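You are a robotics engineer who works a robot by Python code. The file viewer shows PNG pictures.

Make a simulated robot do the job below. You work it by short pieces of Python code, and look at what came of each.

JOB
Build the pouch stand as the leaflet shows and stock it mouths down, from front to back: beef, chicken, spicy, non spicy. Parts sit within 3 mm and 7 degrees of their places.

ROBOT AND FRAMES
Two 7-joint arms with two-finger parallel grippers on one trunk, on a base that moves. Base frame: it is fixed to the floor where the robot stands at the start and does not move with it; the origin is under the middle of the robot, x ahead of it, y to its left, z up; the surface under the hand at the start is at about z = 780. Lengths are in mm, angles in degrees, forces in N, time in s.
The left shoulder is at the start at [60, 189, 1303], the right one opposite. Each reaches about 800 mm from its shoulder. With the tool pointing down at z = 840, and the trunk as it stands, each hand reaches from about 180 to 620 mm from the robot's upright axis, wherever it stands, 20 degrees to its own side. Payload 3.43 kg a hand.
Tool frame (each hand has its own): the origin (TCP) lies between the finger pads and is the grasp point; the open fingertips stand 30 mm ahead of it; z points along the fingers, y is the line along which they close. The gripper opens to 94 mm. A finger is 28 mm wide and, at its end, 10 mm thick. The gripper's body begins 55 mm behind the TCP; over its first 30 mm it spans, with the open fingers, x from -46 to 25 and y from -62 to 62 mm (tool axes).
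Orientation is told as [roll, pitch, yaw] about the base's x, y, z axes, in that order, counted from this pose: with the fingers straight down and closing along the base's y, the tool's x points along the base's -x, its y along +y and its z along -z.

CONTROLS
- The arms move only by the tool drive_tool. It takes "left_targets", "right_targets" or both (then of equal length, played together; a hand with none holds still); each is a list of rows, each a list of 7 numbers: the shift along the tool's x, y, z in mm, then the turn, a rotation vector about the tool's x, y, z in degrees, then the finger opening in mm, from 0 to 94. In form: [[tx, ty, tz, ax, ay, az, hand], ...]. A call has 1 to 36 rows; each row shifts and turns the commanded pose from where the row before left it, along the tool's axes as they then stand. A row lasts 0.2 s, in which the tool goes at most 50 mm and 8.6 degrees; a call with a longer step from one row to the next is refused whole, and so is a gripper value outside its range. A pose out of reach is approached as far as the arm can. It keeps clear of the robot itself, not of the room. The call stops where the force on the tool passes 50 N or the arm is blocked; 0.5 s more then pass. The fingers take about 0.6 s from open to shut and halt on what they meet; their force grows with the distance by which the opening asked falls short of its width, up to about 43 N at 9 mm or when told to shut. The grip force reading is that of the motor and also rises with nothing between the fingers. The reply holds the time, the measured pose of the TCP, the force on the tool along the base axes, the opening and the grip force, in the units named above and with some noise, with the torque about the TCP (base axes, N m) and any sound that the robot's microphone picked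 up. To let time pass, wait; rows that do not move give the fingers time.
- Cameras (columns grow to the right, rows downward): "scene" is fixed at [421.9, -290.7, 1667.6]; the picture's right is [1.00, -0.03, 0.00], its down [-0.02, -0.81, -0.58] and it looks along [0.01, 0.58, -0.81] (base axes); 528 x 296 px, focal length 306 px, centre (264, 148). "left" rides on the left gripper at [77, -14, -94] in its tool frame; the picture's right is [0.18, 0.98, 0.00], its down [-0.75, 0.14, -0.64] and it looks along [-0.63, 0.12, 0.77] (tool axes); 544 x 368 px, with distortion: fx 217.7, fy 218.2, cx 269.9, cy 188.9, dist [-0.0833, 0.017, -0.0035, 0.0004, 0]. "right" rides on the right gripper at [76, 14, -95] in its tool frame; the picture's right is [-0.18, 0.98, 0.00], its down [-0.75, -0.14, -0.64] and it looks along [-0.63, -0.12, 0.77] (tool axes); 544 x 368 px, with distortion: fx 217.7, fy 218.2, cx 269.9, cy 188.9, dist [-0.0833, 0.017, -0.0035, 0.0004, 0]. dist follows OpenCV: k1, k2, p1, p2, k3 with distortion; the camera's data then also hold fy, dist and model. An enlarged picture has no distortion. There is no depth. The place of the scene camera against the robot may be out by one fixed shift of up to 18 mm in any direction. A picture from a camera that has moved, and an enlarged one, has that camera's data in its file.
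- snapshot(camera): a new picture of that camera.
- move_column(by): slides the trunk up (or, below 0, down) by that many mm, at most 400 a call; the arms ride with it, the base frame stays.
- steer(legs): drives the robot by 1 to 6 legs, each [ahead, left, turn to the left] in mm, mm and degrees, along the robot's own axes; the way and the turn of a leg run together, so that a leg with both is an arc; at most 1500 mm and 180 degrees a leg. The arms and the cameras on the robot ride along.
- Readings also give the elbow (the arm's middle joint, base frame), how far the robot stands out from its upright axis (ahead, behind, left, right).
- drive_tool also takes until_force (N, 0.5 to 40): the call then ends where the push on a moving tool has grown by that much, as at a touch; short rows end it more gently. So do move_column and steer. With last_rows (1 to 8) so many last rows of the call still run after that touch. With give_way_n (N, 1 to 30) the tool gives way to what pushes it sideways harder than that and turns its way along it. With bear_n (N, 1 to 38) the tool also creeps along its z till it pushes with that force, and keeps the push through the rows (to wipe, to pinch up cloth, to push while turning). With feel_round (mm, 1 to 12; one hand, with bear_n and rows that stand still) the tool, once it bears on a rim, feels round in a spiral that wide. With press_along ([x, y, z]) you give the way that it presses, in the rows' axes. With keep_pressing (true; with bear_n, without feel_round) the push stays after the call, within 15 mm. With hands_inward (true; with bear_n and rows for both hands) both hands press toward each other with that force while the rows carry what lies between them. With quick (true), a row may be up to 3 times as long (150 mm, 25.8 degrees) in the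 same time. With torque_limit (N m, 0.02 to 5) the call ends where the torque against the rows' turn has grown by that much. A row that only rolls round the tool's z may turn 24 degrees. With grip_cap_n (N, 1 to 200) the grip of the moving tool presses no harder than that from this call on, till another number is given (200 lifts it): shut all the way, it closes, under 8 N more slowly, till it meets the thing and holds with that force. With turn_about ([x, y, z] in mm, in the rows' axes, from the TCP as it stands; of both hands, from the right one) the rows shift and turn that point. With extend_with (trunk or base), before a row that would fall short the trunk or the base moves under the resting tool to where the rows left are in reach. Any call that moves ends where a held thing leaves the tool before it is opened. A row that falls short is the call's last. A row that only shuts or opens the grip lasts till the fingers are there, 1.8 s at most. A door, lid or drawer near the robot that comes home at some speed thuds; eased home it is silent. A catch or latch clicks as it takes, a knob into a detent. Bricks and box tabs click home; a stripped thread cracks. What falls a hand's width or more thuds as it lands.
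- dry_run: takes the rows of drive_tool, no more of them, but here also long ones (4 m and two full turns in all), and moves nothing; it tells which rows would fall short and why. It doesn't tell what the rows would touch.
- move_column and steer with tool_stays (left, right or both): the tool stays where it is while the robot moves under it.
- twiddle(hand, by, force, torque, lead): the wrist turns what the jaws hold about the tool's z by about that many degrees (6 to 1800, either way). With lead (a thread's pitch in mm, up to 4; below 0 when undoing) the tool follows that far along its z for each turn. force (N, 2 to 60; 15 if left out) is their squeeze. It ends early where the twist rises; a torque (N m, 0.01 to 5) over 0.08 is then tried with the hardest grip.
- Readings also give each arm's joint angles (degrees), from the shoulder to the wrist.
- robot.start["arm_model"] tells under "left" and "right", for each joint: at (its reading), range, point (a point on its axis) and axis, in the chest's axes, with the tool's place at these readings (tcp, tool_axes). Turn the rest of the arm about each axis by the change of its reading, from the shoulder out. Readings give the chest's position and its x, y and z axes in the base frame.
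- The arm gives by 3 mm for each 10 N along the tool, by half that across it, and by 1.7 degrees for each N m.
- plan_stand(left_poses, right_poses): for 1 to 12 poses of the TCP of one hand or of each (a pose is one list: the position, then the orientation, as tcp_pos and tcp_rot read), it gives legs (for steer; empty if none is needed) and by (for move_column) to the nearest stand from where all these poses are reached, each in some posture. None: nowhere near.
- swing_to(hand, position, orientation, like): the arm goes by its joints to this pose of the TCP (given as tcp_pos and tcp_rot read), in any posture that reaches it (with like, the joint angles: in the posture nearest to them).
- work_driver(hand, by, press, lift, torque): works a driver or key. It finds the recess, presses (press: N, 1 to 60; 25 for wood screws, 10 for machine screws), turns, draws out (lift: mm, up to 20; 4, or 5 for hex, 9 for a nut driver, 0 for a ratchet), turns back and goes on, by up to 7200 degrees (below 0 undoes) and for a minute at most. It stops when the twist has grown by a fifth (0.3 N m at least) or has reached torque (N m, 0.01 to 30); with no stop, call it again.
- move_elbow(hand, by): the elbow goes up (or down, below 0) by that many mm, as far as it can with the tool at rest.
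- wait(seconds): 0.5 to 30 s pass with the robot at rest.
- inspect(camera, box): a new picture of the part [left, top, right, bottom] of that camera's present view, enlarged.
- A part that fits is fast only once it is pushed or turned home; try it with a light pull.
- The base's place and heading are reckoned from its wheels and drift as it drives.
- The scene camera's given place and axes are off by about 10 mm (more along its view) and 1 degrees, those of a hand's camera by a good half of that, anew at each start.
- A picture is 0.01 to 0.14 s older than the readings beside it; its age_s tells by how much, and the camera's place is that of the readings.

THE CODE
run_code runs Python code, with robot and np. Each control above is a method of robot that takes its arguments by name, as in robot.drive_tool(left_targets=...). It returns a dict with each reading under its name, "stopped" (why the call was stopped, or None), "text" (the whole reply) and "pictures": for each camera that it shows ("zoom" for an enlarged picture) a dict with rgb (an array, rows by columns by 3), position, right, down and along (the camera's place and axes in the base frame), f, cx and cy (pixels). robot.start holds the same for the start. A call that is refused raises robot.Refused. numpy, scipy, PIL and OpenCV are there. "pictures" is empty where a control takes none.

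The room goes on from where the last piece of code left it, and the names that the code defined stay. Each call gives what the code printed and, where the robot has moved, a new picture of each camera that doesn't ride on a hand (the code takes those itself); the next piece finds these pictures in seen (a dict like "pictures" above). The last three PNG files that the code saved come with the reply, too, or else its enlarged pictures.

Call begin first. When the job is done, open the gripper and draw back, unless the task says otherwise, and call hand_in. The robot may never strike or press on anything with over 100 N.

Request:
begin()

```text
The code runs in /workdir/runs/start0.
t: 0.0
left_tcp_pos: [370.9, 352.7, 1126.0]
left_tcp_rot: [0.0, 0.2, 0.0]
left_ft_force: [0.5, 0.1, -0.6]
left_torque: [-0.01, 0.0, -0.01]
left_gripper_width: 94.3
left_gripper_force: 0.2
left_joint angles: [27.8, 19.9, 21.5, 108.5, 0.0, 30.1, -27.8]
left_elbow: [222.1, 272.5, 1547.0]
right_tcp_pos: [346.0, -53.1, 1152.6]
right_tcp_rot: [0.1, 0.1, 0.0]
right_ft_force: [0.0, -0.5, -0.3]
right_torque: [0.02, 0.01, 0.0]
right_gripper_width: 94.1
right_gripper_force: 0.0
right_joint angles: [-25.3, 13.3, 18.2, 118.4, 0.0, 30.2, 25.3]
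right_elbow: [193.5, -125.4, 1574.1]
trunk travel left (down, up): [-875.0, 115.0]
robot x, y, heading: [-1.6, -3.0, -0.1]
stands out: [426.0, 230.0, 415.0, 275.0]
chest position: [1.3, 0.4, 1302.6]
chest axes: [[1.0, 0.0, -0.0012], [0.0, 1.0, -0.0009], [0.0012, 0.0009, 1.0]]
at 0 s; pictures: scene
```

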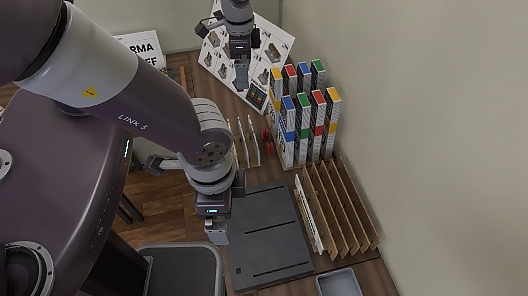

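```python
from PIL import Image
import cv2
def sv(p,name,scale=1):
    im=Image.fromarray(p['rgb'])
    if scale!=1: im=im.resize((int(im.width*scale),int(im.height*scale)),Image.LANCZOS)
    im.save(name)
print(robot.start.keys())
print(robot.start['arm_model'])
for c in ['left','right']:
    r=robot.snapshot(camera=c); p=r['pictures'][c]; sv(p,c+'.png',2)
    print({k:v for k,v in p.items() if k!='rgb'})
r=robot.inspect(camera='scene',box=[180,0,400,296]); sv(r['pictures']['zoom'],'z.png')
print(r['text'])
print({k:v for k,v in r['pictures']['zoom'].items() if k!='rgb'})
```

```text
dict_keys(['stopped', 'text', 't', 'left_tcp_pos', 'left_tcp_rot', 'left_ft_force', 'left_torque', 'left_gripper_width', 'left_gripper_force', 'left_joint angles', 'left_elbow', 'right_tcp_pos', 'right_tcp_rot', 'right_ft_force', 'right_torque', 'right_gripper_width', 'right_gripper_force', 'right_joint angles', 'right_elbow', 'trunk travel left (down, up)', 'robot x, y, heading', 'stands out', 'chest position', 'chest axes', 'pictures', 'arm_model'])
{'left': {'at': [27.77, 19.95, 21.47, 108.47, 0.0, 30.11, -27.77], 'range': [[-129.0, 129.0], [-18.0, 155.0], [-26.0, 95.0], [2.0, 147.0], [-164.0, 164.0], [-115.0, 55.0], [-172.0, 172.0]], 'point': [[58.5, 187.8, -99.4], [58.4, 187.7, 0.6], [106.1, 212.8, 150.0], [221.9, 273.8, 246.3], [287.0, 308.0, 188.9], [368.8, 351.2, 29.9], [368.9, 351.2, -40.1]], 'axis': [[-0.0012, -0.0009, 1.0], [-0.4659, 0.8848, 0.0002], [-0.4659, 0.8848, 0.0002], [-0.4659, 0.8848, 0.0002], [-0.445, -0.2345, 0.8643], [-0.4659, 0.8848, 0.0002], [-0.0014, -0.0009, 1.0]], 'slides': [False, False, False, False, False, False, False], 'tcp': [369.1, 351.4, -175.1], 'tool_axes': [[-1.0, 0.0, -0.0014], [0.0, 1.0, 0.0009], [0.0014, 0.0009, -1.0]]}, 'right': {'at': [-25.32, 13.27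, 18.18, 118.38, -0.01, 30.15, 25.33], 'range': [[-129.0, 129.0], [-18.0, 155.0], [-26.0, 95.0], [2.0, 147.0], [-164.0, 164.0], [-115.0, 55.0], [-172.0, 172.0]], 'point': [[58.5, -189.9, -99.7], [58.4, -190.0, 0.3], [91.1, -174.5, 154.9], [192.6, -126.5, 272.4], [259.1, -95.0, 215.1], [342.8, -55.4, 56.2], [342.9, -55.3, -13.8]], 'axis': [[0.0012, 0.0009, -1.0], [-0.4277, 0.9039, 0.0002], [-0.4277, 0.9039, 0.0002], [-0.4277, 0.9039, 0.0002], [0.4553, 0.2157, -0.8638], [-0.4279, 0.9038, 0.0001], [0.0016, 0.0009, -1.0]], 'slides': [False, False, False, False, False, False, False], 'tcp': [343.2, -55.2, -148.8], 'tool_axes': [[-1.0, 0.0, -0.0016], [0.0, 1.0, 0.0009], [0.0016, 0.0009, -1.0]]}}
{'position': array([ 295.7,  338.3, 1218.4]), 'right': array([-1.841e-01,  9.829e-01, -5.000e-04]), 'down': array([0.754 , 0.1416, 0.6415]), 'along': array([ 0.6306,  0.1177, -0.7672]), 'f': 217.7, 'cx': 269.9, 'cy': 188.9, 'fy': 218.2, 'dist': array([-0.0833,  0.017 , -0.0035,  0.0004,  0.    ]), 'model': 'radial', 'age_s': 0.028}
{'position': array([ 270.8,  -38.3, 1247.3]), 'right': array([ 1.838e-01,  9.829e-01, -7.000e-04]), 'down': array([ 0.7546, -0.1407,  0.6409]), 'along': array([ 0.6299, -0.1183, -0.7676]), 'f': 217.7, 'cx': 269.9, 'cy': 188.9, 'fy': 218.2, 'dist': array([-0.0833,  0.017 , -0.0035,  0.0004,  0.    ]), 'model': 'radial', 'age_s': 0.041}
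1.00 times; it has an f, cx and cy of its own
{'position': array([ 421.9, -290.7, 1667.6]), 'right': array([ 0.9997, -0.0256,  0.    ]), 'down': array([-0.0208, -0.8122, -0.583 ]), 'along': array([ 0.0149,  0.5828, -0.8125]), 'f': 306.2, 'cx': 264.0, 'cy': 148.0, 'age_s': 0.031}
at 0 s; pictures: left.png, right.png, z.png
```

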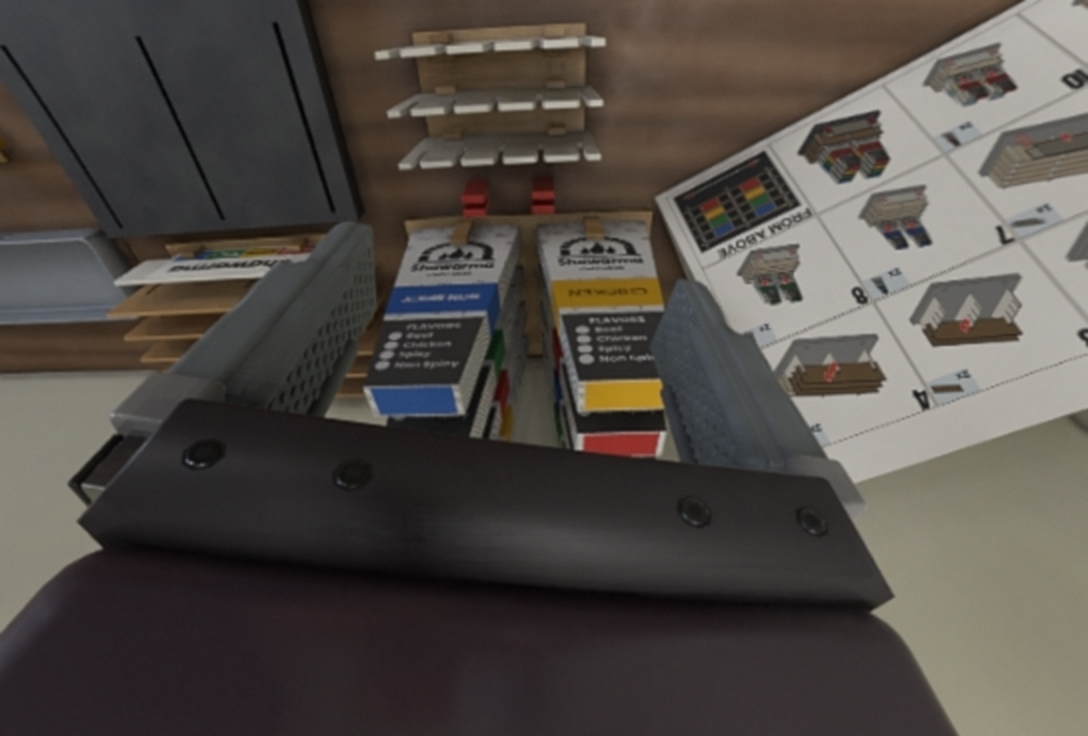

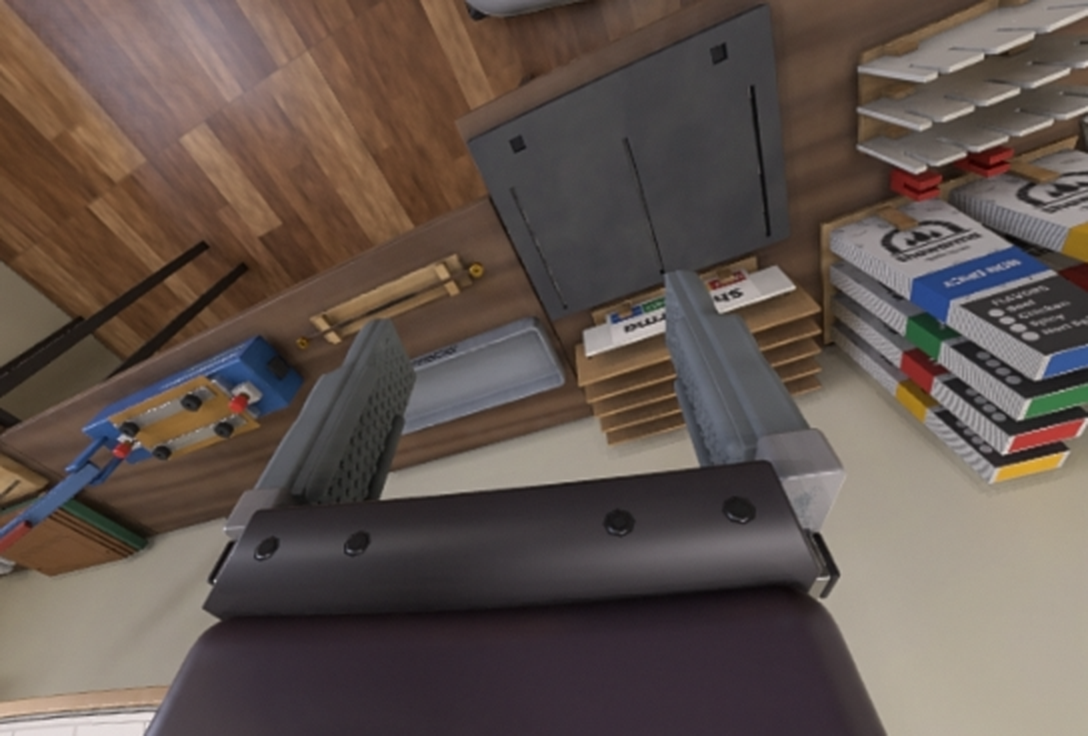

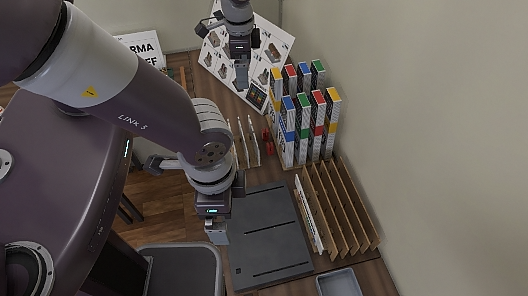

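```python
def zoom(cam,box,name=None,rot=None):
    r=robot.inspect(camera=cam,box=box); p=r['pictures']['zoom']
    if rot is None: rot = cam!='scene'
    if name:
        a=p['rgb']
        if rot: a=a[::-1,::-1]
        Image.fromarray(np.ascontiguousarray(a)).save(name)
    print(r['text'].split('\n')[0],p['rgb'].shape)
    return p
zoom('scene',[190,0,300,115],'a.png')
zoom('left',[325,0,544,240],'b.png')
zoom('scene',[215,165,395,296],'c.png')
```

```text
2.57 times; it has an f, cx and cy of its own (296, 528, 3)
1.41 times; it has an f, cx and cy of its own (371, 544, 3)
2.26 times; it has an f, cx and cy of its own (296, 528, 3)
at 0 s; pictures: a.png, b.png, c.png
```

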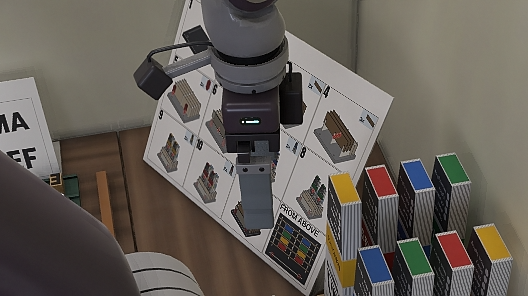

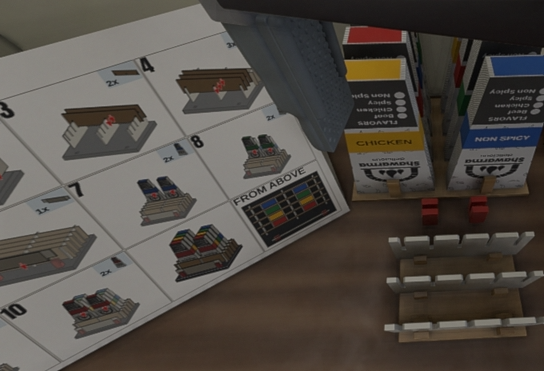

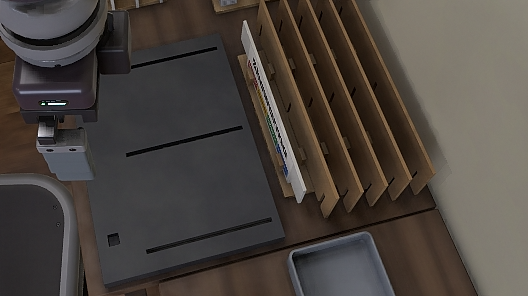

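```python
from scipy.spatial.transform import Rotation as Rot
R0=np.diag([-1.,1,-1])
def RM(rpy): return Rot.from_euler('xyz',rpy,degrees=True).as_matrix()@R0
def RPY(R): return Rot.from_matrix(R@R0.T).as_euler('xyz',degrees=True)
S={'last':robot.start,'grip':{'left':94,'right':94}}
def upd(r):
    if 'left_tcp_pos' in r: S['last']=r
    return r
def pose(h):
    r=S['last']; return np.array(r[h+'_tcp_pos'],float),RM(r[h+'_tcp_rot'])
def brief(r=None,hs=('left','right')):
    r=r or S['last']
    for h in hs:
        print(h,np.round(r[h+'_tcp_pos'],1),np.round(r[h+'_tcp_rot'],1),'F',r[h+'_ft_force'],'T',r[h+'_torque'],'w',r[h+'_gripper_width'],'gf',r[h+'_gripper_force'])
    if r.get('stopped'): print('STOPPED:',r['stopped'])
def mkrows(p0,Ra,p1,Rb,g,step=40,ang=7.5,n=None):
    d=p1-p0; rv=Rot.from_matrix(Ra.T@Rb).as_rotvec()
    if n is None: n=max(1,int(np.ceil(np.linalg.norm(d)/step)),int(np.ceil(np.degrees(np.linalg.norm(rv))/ang)))
    rows=[];R=Ra.copy(); dR=Rot.from_rotvec(rv/n).as_matrix()
    for i in range(n):
        rows.append([float(x) for x in list(R.T@d/n)+list(np.degrees(rv/n))+[g]]); R=R@dR
    return rows
def extra(r):
    keys=('t:','left_','right_','trunk travel','robot x','stands out','chest ')
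    return [l for l in r['text'].split('\n') if l.strip() and not l.startswith(keys)]
def go(h,p=None,rpy=None,g=None,step=40,ang=7.5,R=None,quiet=False,**kw):
    p0,Ra=pose(h)
    p1=p0 if p is None else np.array(p,float)
    Rb=R if R is not None else (Ra if rpy is None else RM(rpy))
    if g is None: g=S['grip'][h]
    S['grip'][h]=g
    rows=mkrows(p0,Ra,p1,Rb,g,step,ang)
    for i in range(0,len(rows),36):
        r=upd(robot.drive_tool(**{h+'_targets':rows[i:i+36]},**kw))
        if r['stopped']: break
    if not quiet:
        brief(r,[h]); 
    e=extra(r)
    if e: print(e)
    return r
def dry(h,p,rpy):
    p0,Ra=pose(h)
    rows=mkrows(p0,Ra,np.array(p,float),RM(rpy),S['grip'][h])
    r=robot.dry_run(**{h+'_targets':rows[:36]}); print(r['text']); return r
def snap(c,name=None,scale=2):
    p=robot.snapshot(camera=c)['pictures'][c]
    if name:
        a=p['rgb'] if c=='scene' else p['rgb'][::-1,::-1]
        im=Image.fromarray(np.ascontiguousarray(a)); im.resize((im.width*scale,im.height*scale),Image.LANCZOS).save(name)
    return p
dry('left',[250,540,1126],[0,-25,45])
```

```text
every row is in reach
at 0 s; pictures: scene
```

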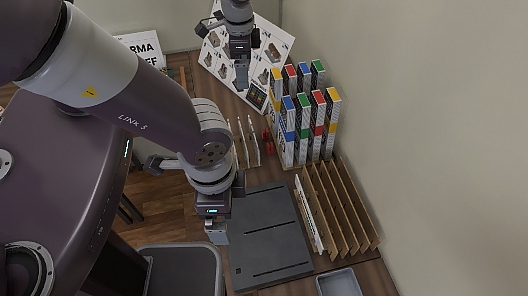

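```python
go('left',[250,570,1126],[0,-25,45])
snap('left','a.png')
```

```text
left [ 249.8  569.8 1126.6] [ -0.1 -25.   45. ] F [-0.5, -0.6, 0.1] T [0.02, -0.02, -0.03] w 94.3 gf 0.1
["left joints allow a turn about the tool's z of: [130.0, -280.0]"]
at 3 s; pictures: scene, a.png
```

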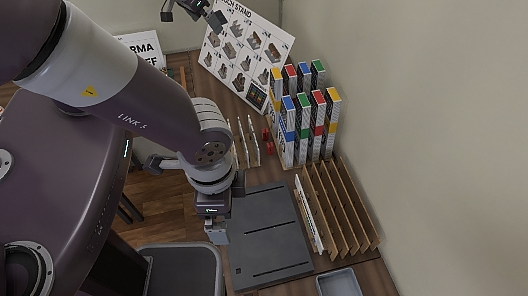

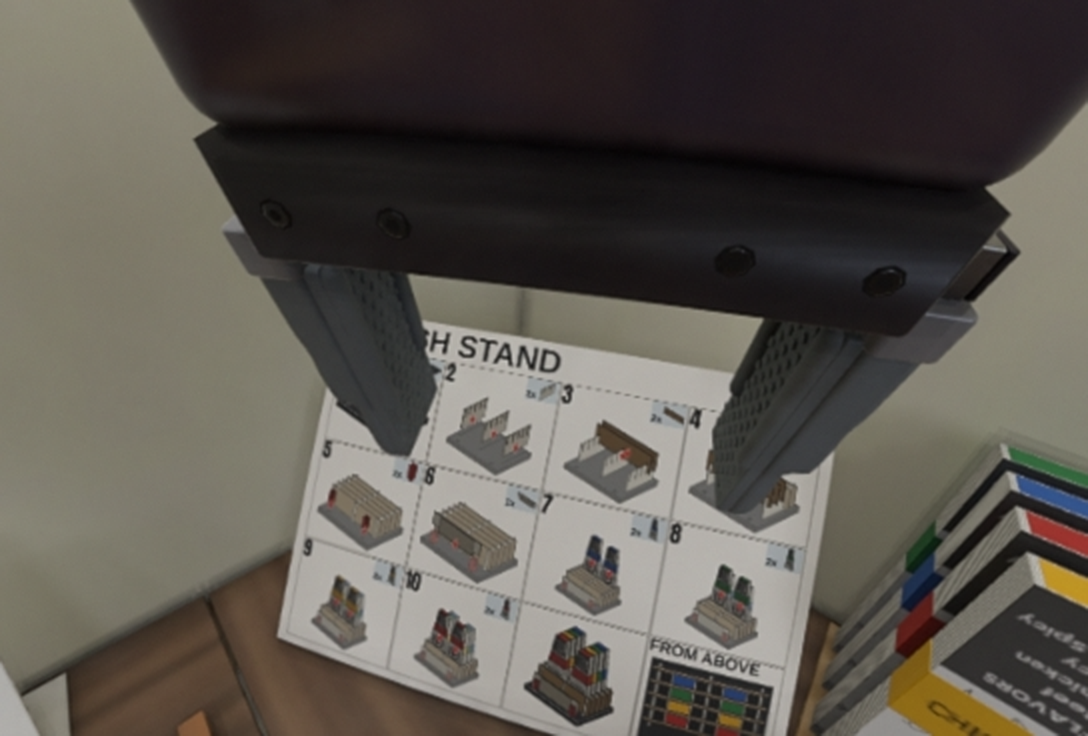

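```python
go('left',[250,580,1110],[0,-16,45])
snap('left','a.png')
def zN(cam,b,name,scale=2):
    x0,y0,x1,y1=b
    box=[int(544-x1/2),int(368-y1/2),int(544-x0/2),int(368-y0/2)]
    p=robot.inspect(camera=cam,box=box)['pictures']['zoom']
    im=Image.fromarray(np.ascontiguousarray(p['rgb'][::-1,::-1])); im.resize((im.width*scale,im.height*scale),Image.LANCZOS).save(name)
    return p
```

```text
left [ 251.9  580.1 1109.9] [ -0.2 -16.   45.1] F [-0.4, 0.0, -0.9] T [0.03, 0.0, -0.02] w 94.3 gf 0.1
["left joints allow a turn about the tool's z of: [130.0, -220.0]"]
at 3 s; pictures: scene, a.png
```

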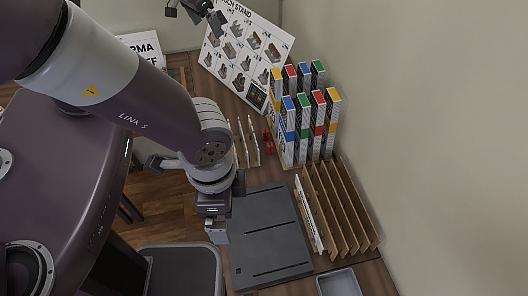

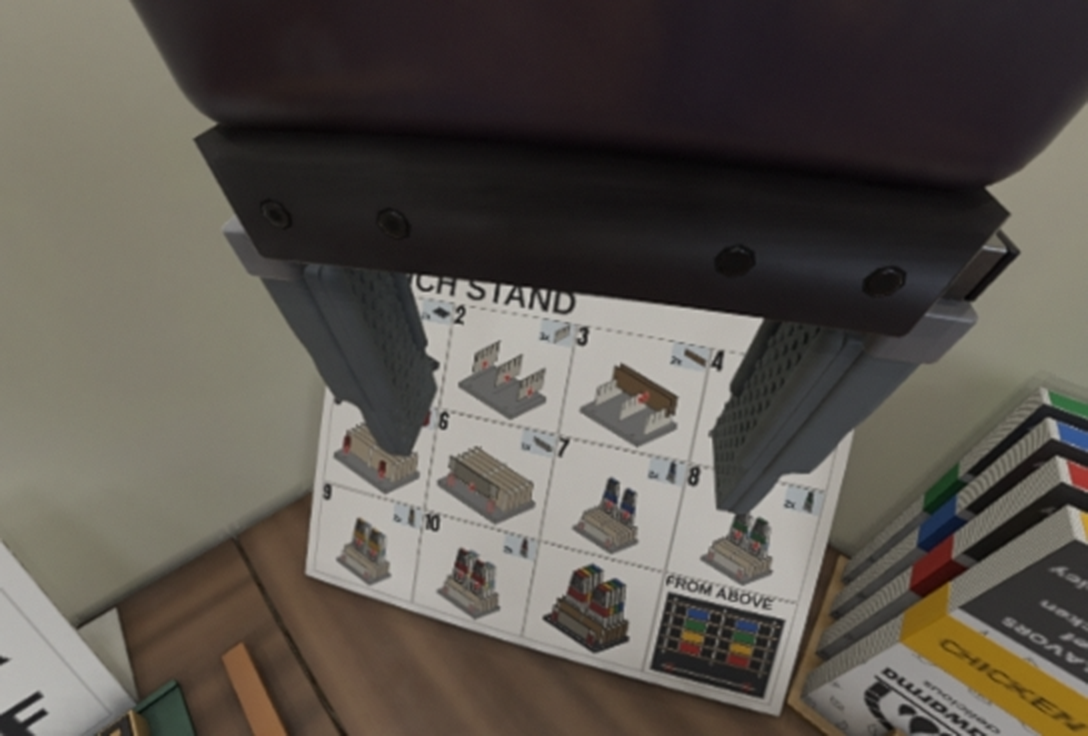

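```python
zN('left',[440,305,720,460],'a.png');
zN('left',[320,400,570,545],'b.png');
zN('left',[520,545,810,715],'c.png');
```

```text
at 3 s; pictures: a.png, b.png, c.png
```

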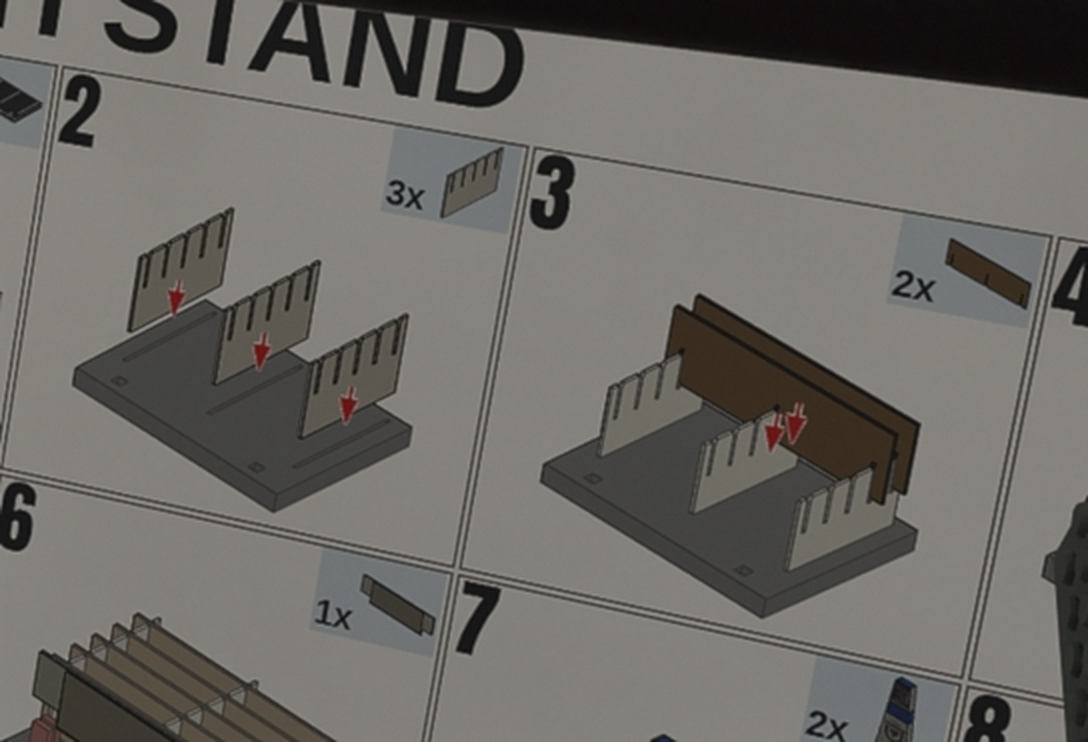

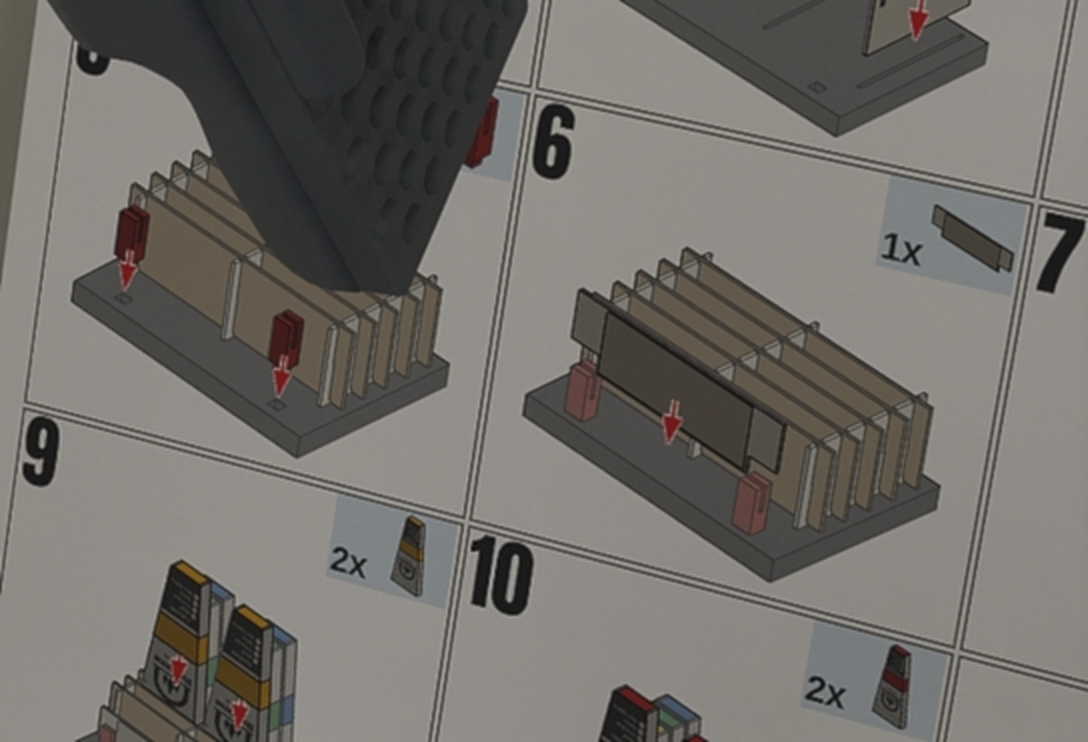

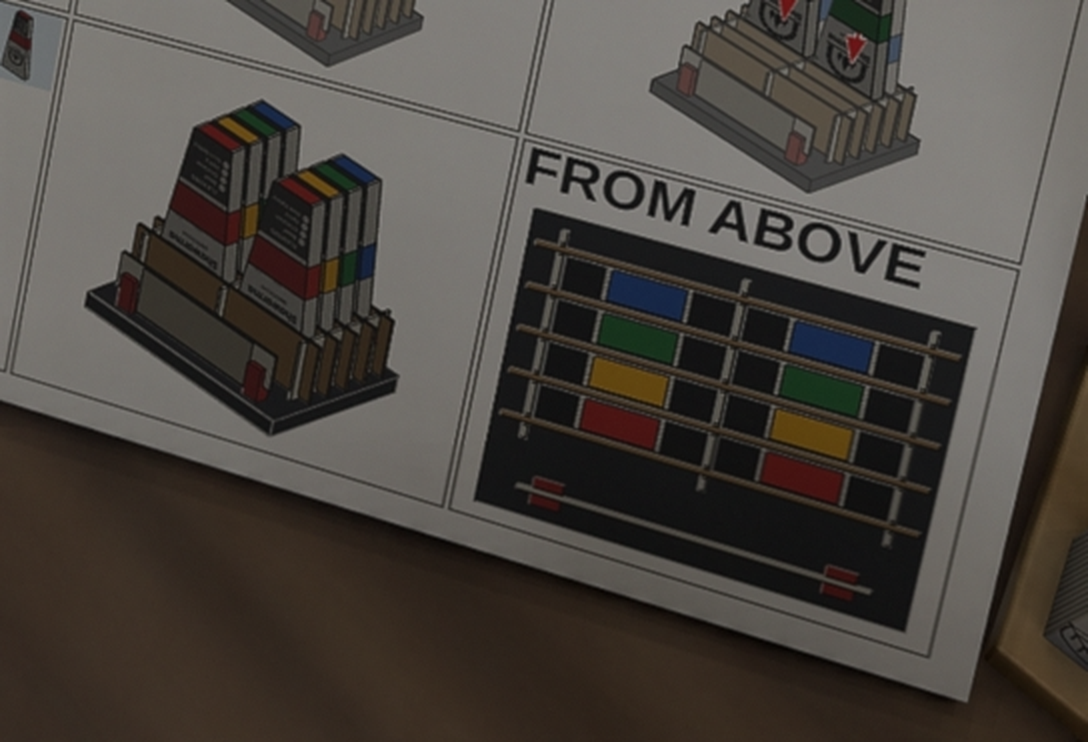

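```python
zN('left',[310,480,570,640],'c.png');
go('left',[250,590,1130],[0,-36,45])
snap('left','a.png');
```

```text
left [ 248.5  590.5 1130.4] [  0.5 -36.2  44.8] F [0.4, 0.2, -1.4] T [0.0, -0.01, 0.01] w 94.3 gf 0.1
["left joints allow a turn about the tool's z of: [90.0, -330.0]"]
at 5 s; pictures: scene, c.png, a.png
```

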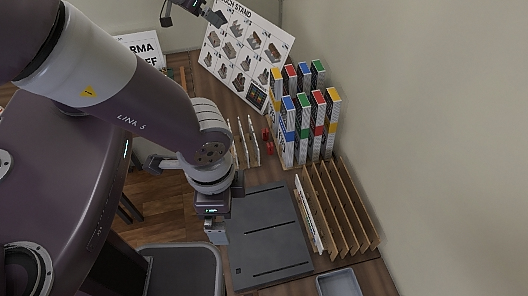

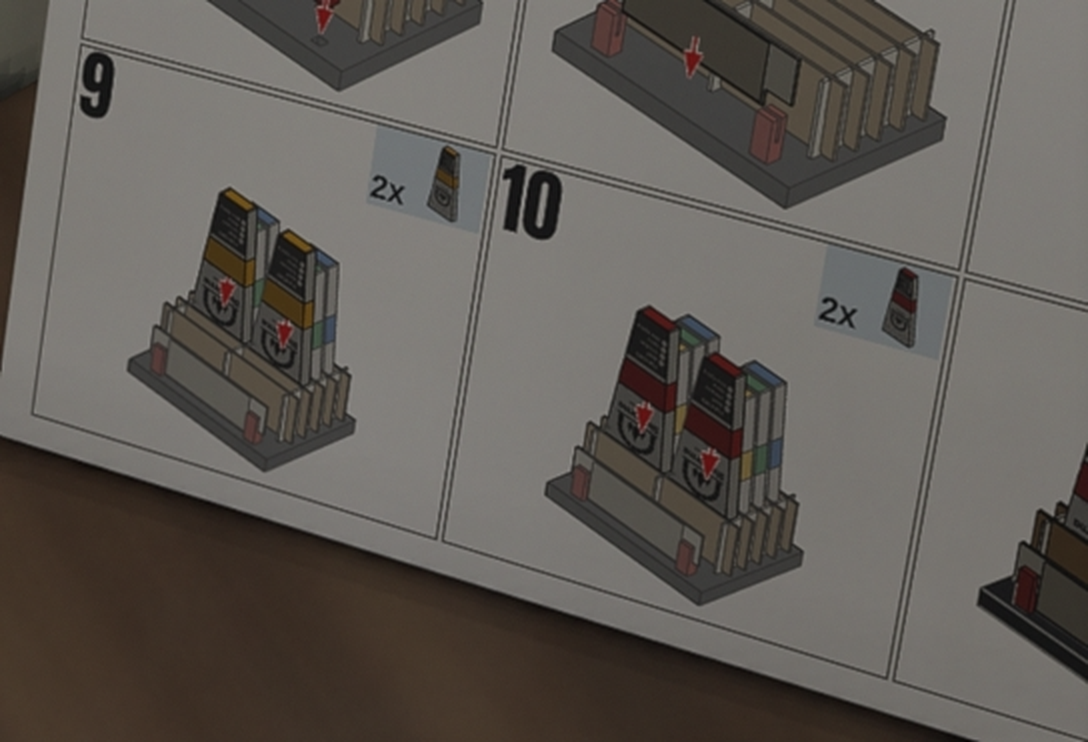

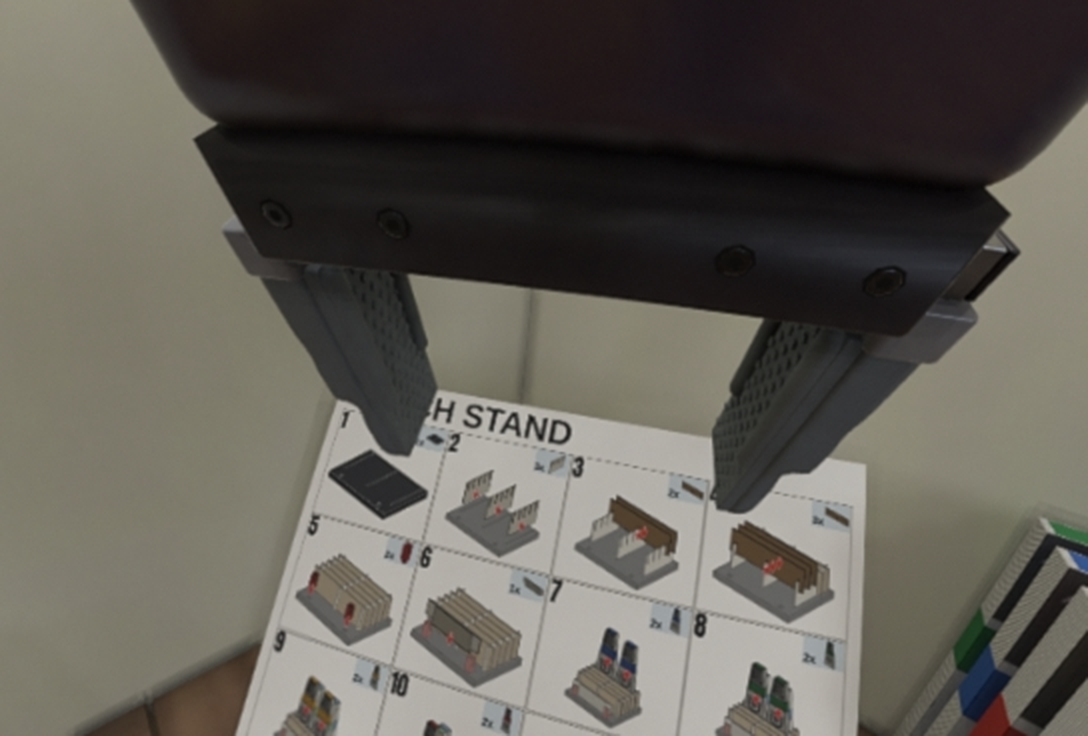

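```python
zN('left',[280,420,560,660],'a.png');
zN('left',[660,480,870,630],'b.png');
zN('left',[540,590,850,736],'c.png');
```

```text
at 5 s; pictures: a.png, b.png, c.png
```

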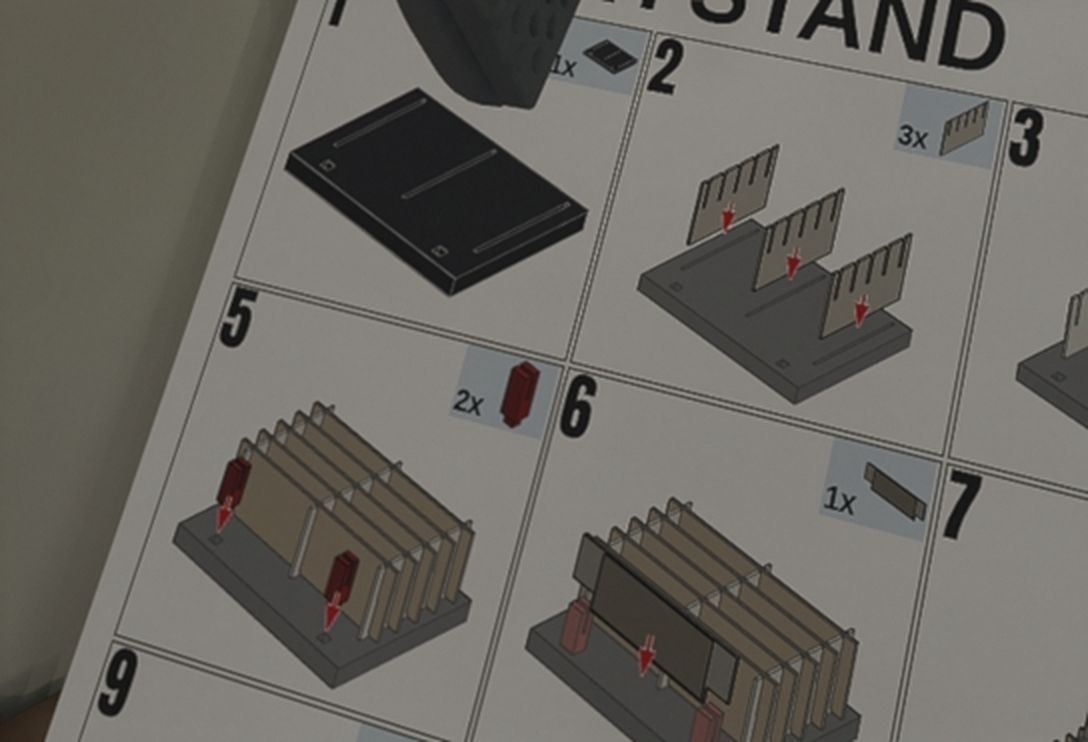

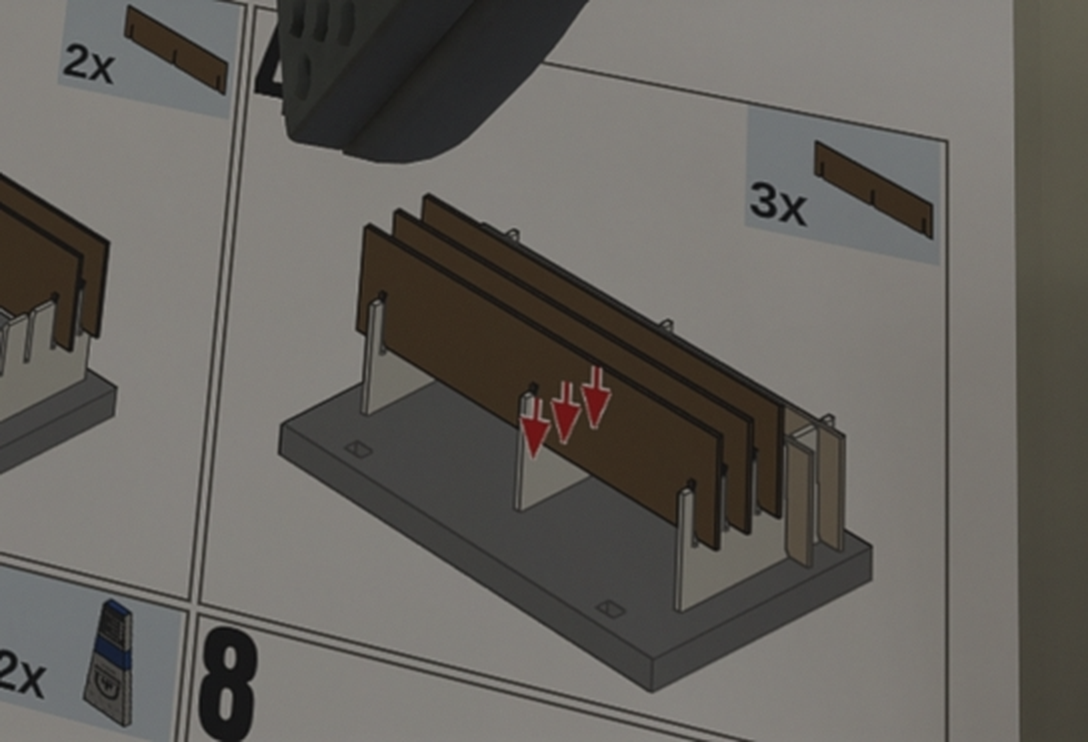

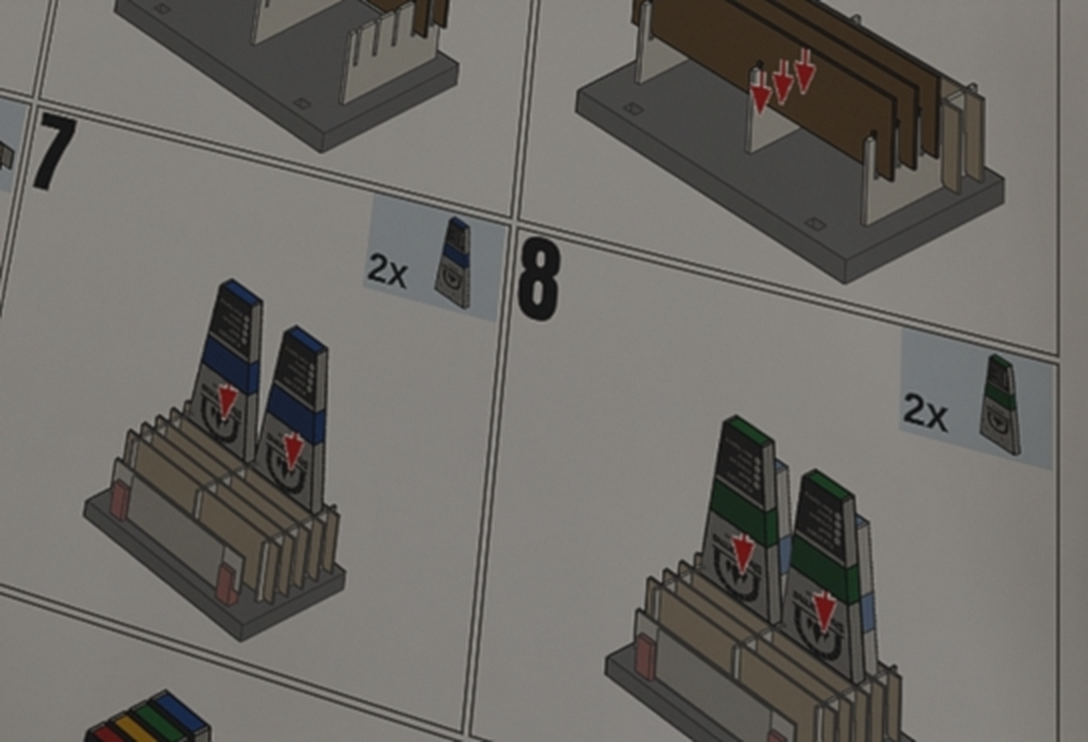

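```python
go('left',[250,480,1130],[0,-10,30])
go('left',[330,320,1030],[0,0,10])
snap('left','a.png');
P=[]
for i in range(6):
    r=robot.snapshot(camera='left'); p=r['pictures']['left']; P.append(np.r_[p['position'],p['along'],p['right']])
print(r.keys()); print(np.array(P))
for i in range(4):
    r=robot.wait(seconds=0.5); brief(r,['left'])
```

```text
left [ 250.1  478.4 1129.1] [  0.  -10.   30.2] F [-0.4, -1.0, 0.0] T [0.02, -0.01, -0.03] w 94.3 gf 0.1
["left joints allow a turn about the tool's z of: [130.0, -220.0]"]
left [ 328.9  319.7 1031.6] [-0.3  0.3  9.8] F [-0.8, 0.3, 0.1] T [0.02, 0.0, -0.02] w 94.3 gf 0.2
["left joints allow a turn about the tool's z of: [150.0, -200.0]"]
dict_keys(['stopped', 'text', 'taken', 'pictures'])
[[ 2.5590e+02  2.9110e+02  1.1242e+03  5.9850e-01  2.2080e-01 -7.7010e-01
  -3.4910e-01  9.3710e-01 -2.6000e-03]
 [ 2.5590e+02  2.9110e+02  1.1242e+03  5.9850e-01  2.2080e-01 -7.7010e-01
  -3.4910e-01  9.3710e-01 -2.6000e-03]
 [ 2.5590e+02  2.9110e+02  1.1242e+03  5.9850e-01  2.2080e-01 -7.7010e-01
  -3.4910e-01  9.3710e-01 -2.6000e-03]
 [ 2.5590e+02  2.9110e+02  1.1242e+03  5.9850e-01  2.2080e-01 -7.7010e-01
  -3.4910e-01  9.3710e-01 -2.6000e-03]
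 [ 2.5590e+02  2.9110e+02  1.1242e+03  5.9850e-01  2.2080e-01 -7.7010e-01
  -3.4910e-01  9.3710e-01 -2.6000e-03]
 [ 2.5590e+02  2.9110e+02  1.1242e+03  5.9850e-01  2.2080e-01 -7.7010e-01
  -3.4910e-01  9.3710e-01 -2.6000e-03]]
left [ 328.5  320.  1031.4] [-0.3  0.3  9.9] F [-0.4, 0.3, -0.5] T [0.0, 0.0, -0.04] w 94.3 gf 0.0
left [ 328.4  320.  1031.4] [-0.3  0.3  9.9] F [0.6, 0.1, -0.2] T [-0.03, 0.01, -0.01] w 94.3 gf 0.0
left [ 328.4  320.1 1031.4] [-0.3  0.3  9.9] F [0.7, 0.4, 0.3] T [-0.01, 0.02, 0.01] w 94.3 gf 0.1
left [ 328.4  320.1 1031.4] [-0.3  0.3  9.9] F [0.1, -1.0, -1.2] T [0.01, 0.05, -0.02] w 94.3 gf 0.1
at 10 s; pictures: scene, a.png
```

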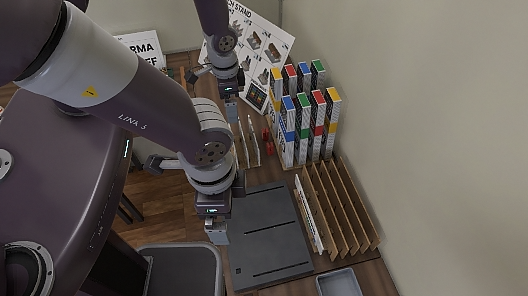

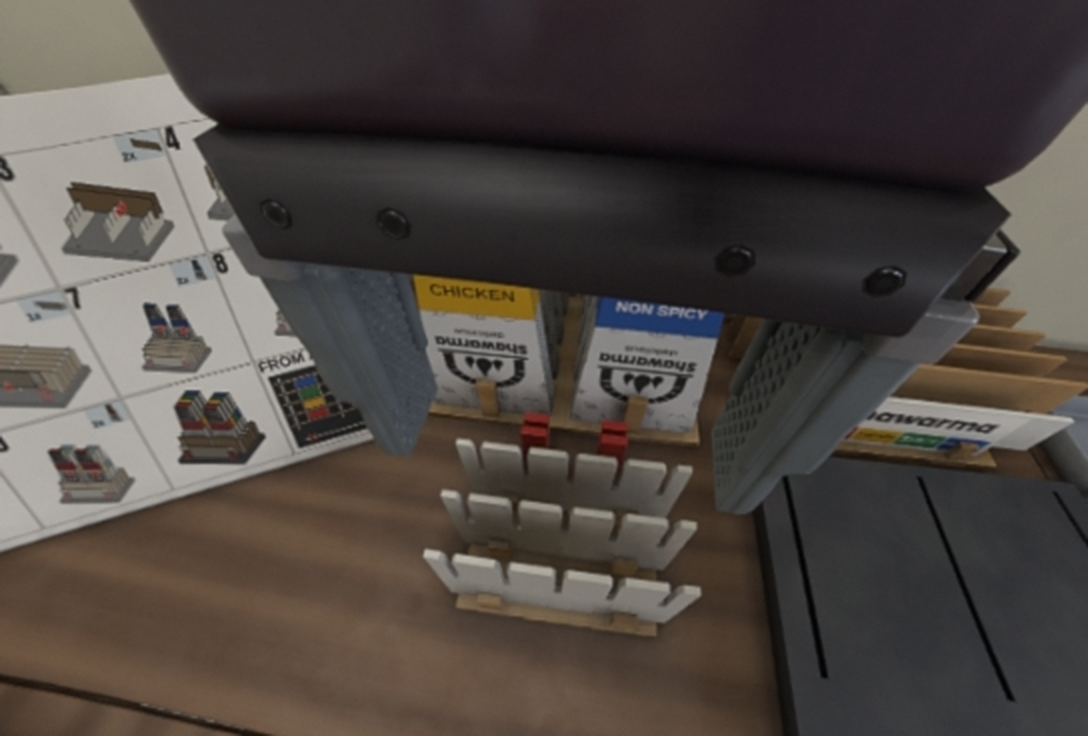

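```python
p=zN('left',[400,400,730,650],'a.png')
print({k:v for k,v in p.items() if k!='rgb'})
p=zN('left',[500,400,650,480],'b.png')
print({k:v for k,v in p.items() if k!='rgb'},p['rgb'].shape)
p=snap('left');print({k:v for k,v in p.items() if k!='rgb'})
p=zN('left',[760,380,1088,736],'c.png')
import time
```

```text
{'position': array([ 256.4,  291. , 1124.2]), 'right': array([-0.3498,  0.9369, -0.0035]), 'down': array([0.7203, 0.2713, 0.6383]), 'along': array([ 0.5989,  0.2208, -0.7697]), 'f': 617.7, 'cx': 297.7, 'cy': 430.3, 'age_s': 0.021}
{'position': array([ 256.4,  291. , 1124.2]), 'right': array([-0.3498,  0.9369, -0.0035]), 'down': array([0.7203, 0.2713, 0.6383]), 'along': array([ 0.5989,  0.2208, -0.7697]), 'f': 1567.2, 'cx': 369.7, 'cy': 480.9, 'age_s': 0.021} (371, 544, 3)
{'position': array([ 256.4,  291. , 1124.2]), 'right': array([-0.3498,  0.9369, -0.0035]), 'down': array([0.7203, 0.2713, 0.6383]), 'along': array([ 0.5989,  0.2208, -0.7697]), 'f': 217.7, 'cx': 269.9, 'cy': 188.9, 'fy': 218.2, 'dist': array([-0.0833,  0.017 , -0.0035,  0.0004,  0.    ]), 'model': 'radial', 'age_s': 0.021}
at 10 s; pictures: a.png, b.png, c.png
```

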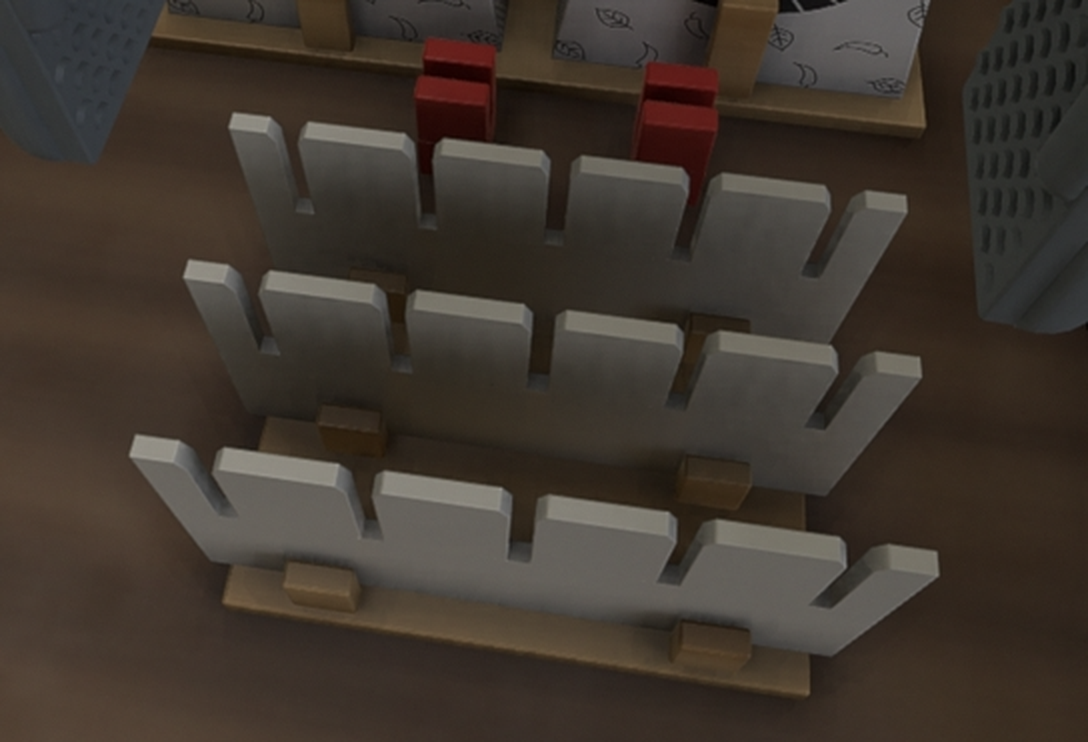

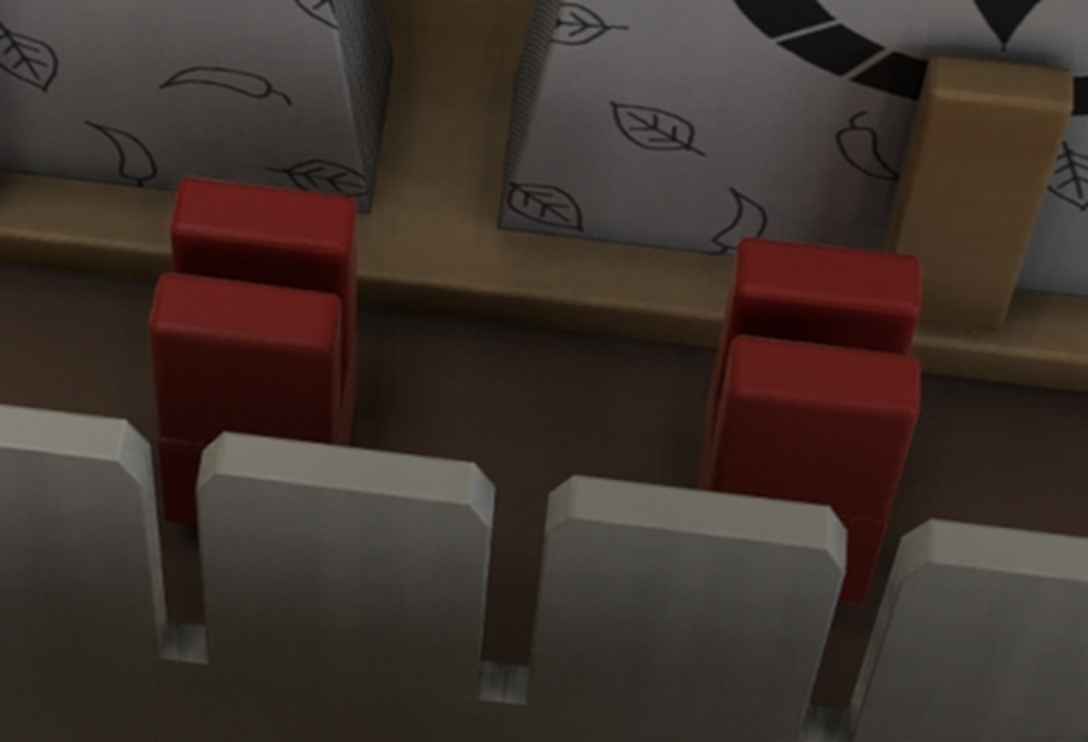

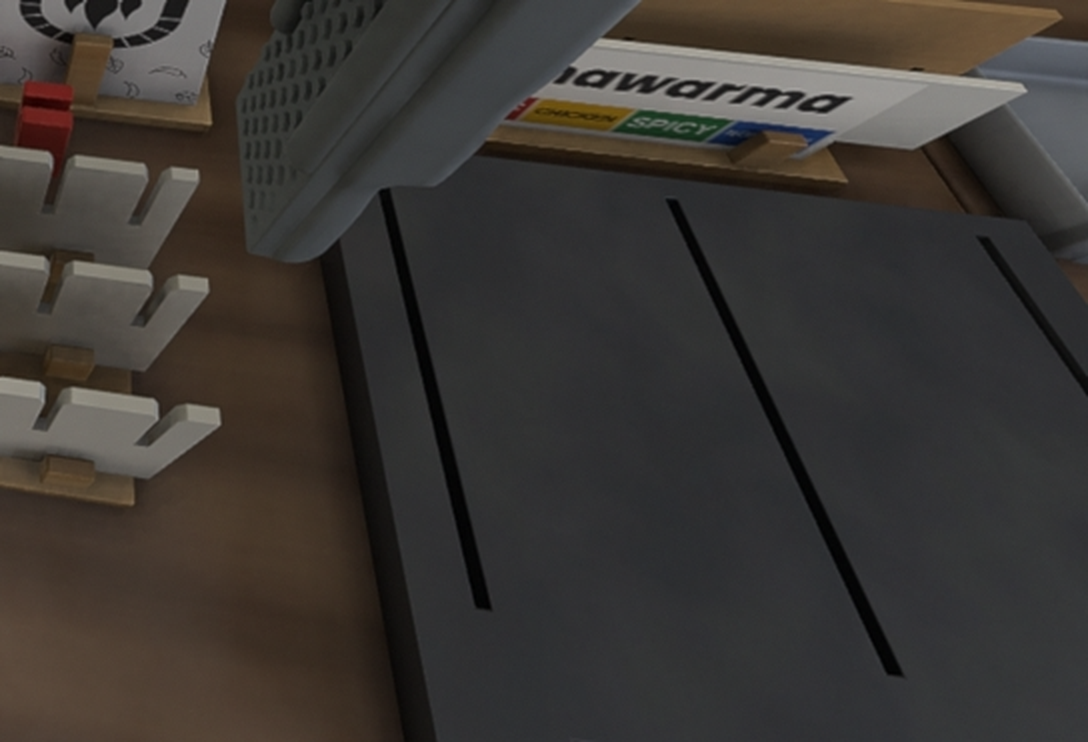

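```python
dry('right',[220,-380,1150],[0,0,0])
go('right',[220,-380,1150],[0,0,0])
def nat(p):
    H,W=p['rgb'].shape[:2]
    Rc=np.c_[-np.array(p['right']),-np.array(p['down']),np.array(p['along'])]
    U,_,Vt=np.linalg.svd(Rc); Rc=U@Vt
    return dict(rgb=np.ascontiguousarray(p['rgb'][::-1,::-1]),pos=np.array(p['position'],float),R=Rc,f=p['f'],cx=W-p['cx'],cy=H-p['cy'])
def mosaic(cam,k=3,box=(0,0,544,250)):
    tw,th=544/k,368/k
    nx=int(np.ceil((box[2]-box[0])/(tw*0.92))); ny=int(np.ceil((box[3]-box[1])/(th*0.92)))
    T=[]
    for y in np.linspace(box[1],max(box[1],box[3]-th),ny):
        for x in np.linspace(box[0],max(box[0],box[2]-tw),nx):
            T.append(nat(robot.inspect(camera=cam,box=[int(x),int(y),int(min(544,x+tw)),int(min(368,y+th))])['pictures']['zoom']))
    f=218.*k
    x0=min(-t['cx']/t['f'] for t in T)*f; x1=max((t['rgb'].shape[1]-t['cx'])/t['f'] for t in T)*f
    y0=min(-t['cy']/t['f'] for t in T)*f; y1=max((t['rgb'].shape[0]-t['cy'])/t['f'] for t in T)*f
    W,H=int(x1-x0),int(y1-y0); cx,cy=-x0,-y0
    acc=np.zeros((H,W,3),np.float32); ws=np.zeros((H,W),np.float32)
    for t in T:
        s=f/t['f']; h,w=t['rgb'].shape[:2]
        M=np.array([[s,0,cx-s*t['cx']+0.5*s-0.5],[0,s,cy-s*t['cy']+0.5*s-0.5]])
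        wt=np.minimum.outer(np.minimum(np.arange(h),np.arange(h)[::-1]),np.minimum(np.arange(w),np.arange(w)[::-1])).astype(np.float32)
        wt=np.clip(wt-1,0,20)
        a=cv2.warpAffine(t['rgb'].astype(np.float32),M,(W,H),flags=cv2.INTER_CUBIC); b=cv2.warpAffine(wt,M,(W,H))
        acc+=a*b[...,None]; ws+=b
    im=np.clip(acc/np.maximum(ws,1e-3)[...,None],0,255).astype(np.uint8)
    p,R=pose(cam)
    return dict(rgb=im,pos=T[0]['pos'],R=T[0]['R'],f=f,cx=cx,cy=cy,cam=cam,tcp=p,tR=R)
def settle(t=0.5): return upd(robot.wait(seconds=t))
def gam(a,g=0.7): return (255*(a/255.)**g).astype(np.uint8)
def show(v,name,g=0.75): Image.fromarray(gam(v['rgb'],g)).save(name)
V={}
go('left',[380,40,1030],[0,0,13]); settle()
t0=time.time(); V['b0']=mosaic('left'); print(time.time()-t0, V['b0']['rgb'].shape)
show(V['b0'],'a.png')
```

```text
every row is in reach
right [ 219.4 -381.4 1151.4] [0.1 0.1 0. ] F [0.1, -0.3, -0.3] T [0.0, 0.03, -0.02] w 94.1 gf 0.0
["right joints allow a turn about the tool's z of: [220.0, -120.0]"]
left [ 378.4   41.6 1029.1] [ 0.  -0.1 12.8] F [-0.1, 0.2, 0.7] T [0.03, -0.01, -0.02] w 94.3 gf 0.0
["left joints allow a turn about the tool's z of: [210.0, -130.0]"]
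15.233532667160034 (845, 1818, 3)
at 16 s; pictures: scene, a.png
```

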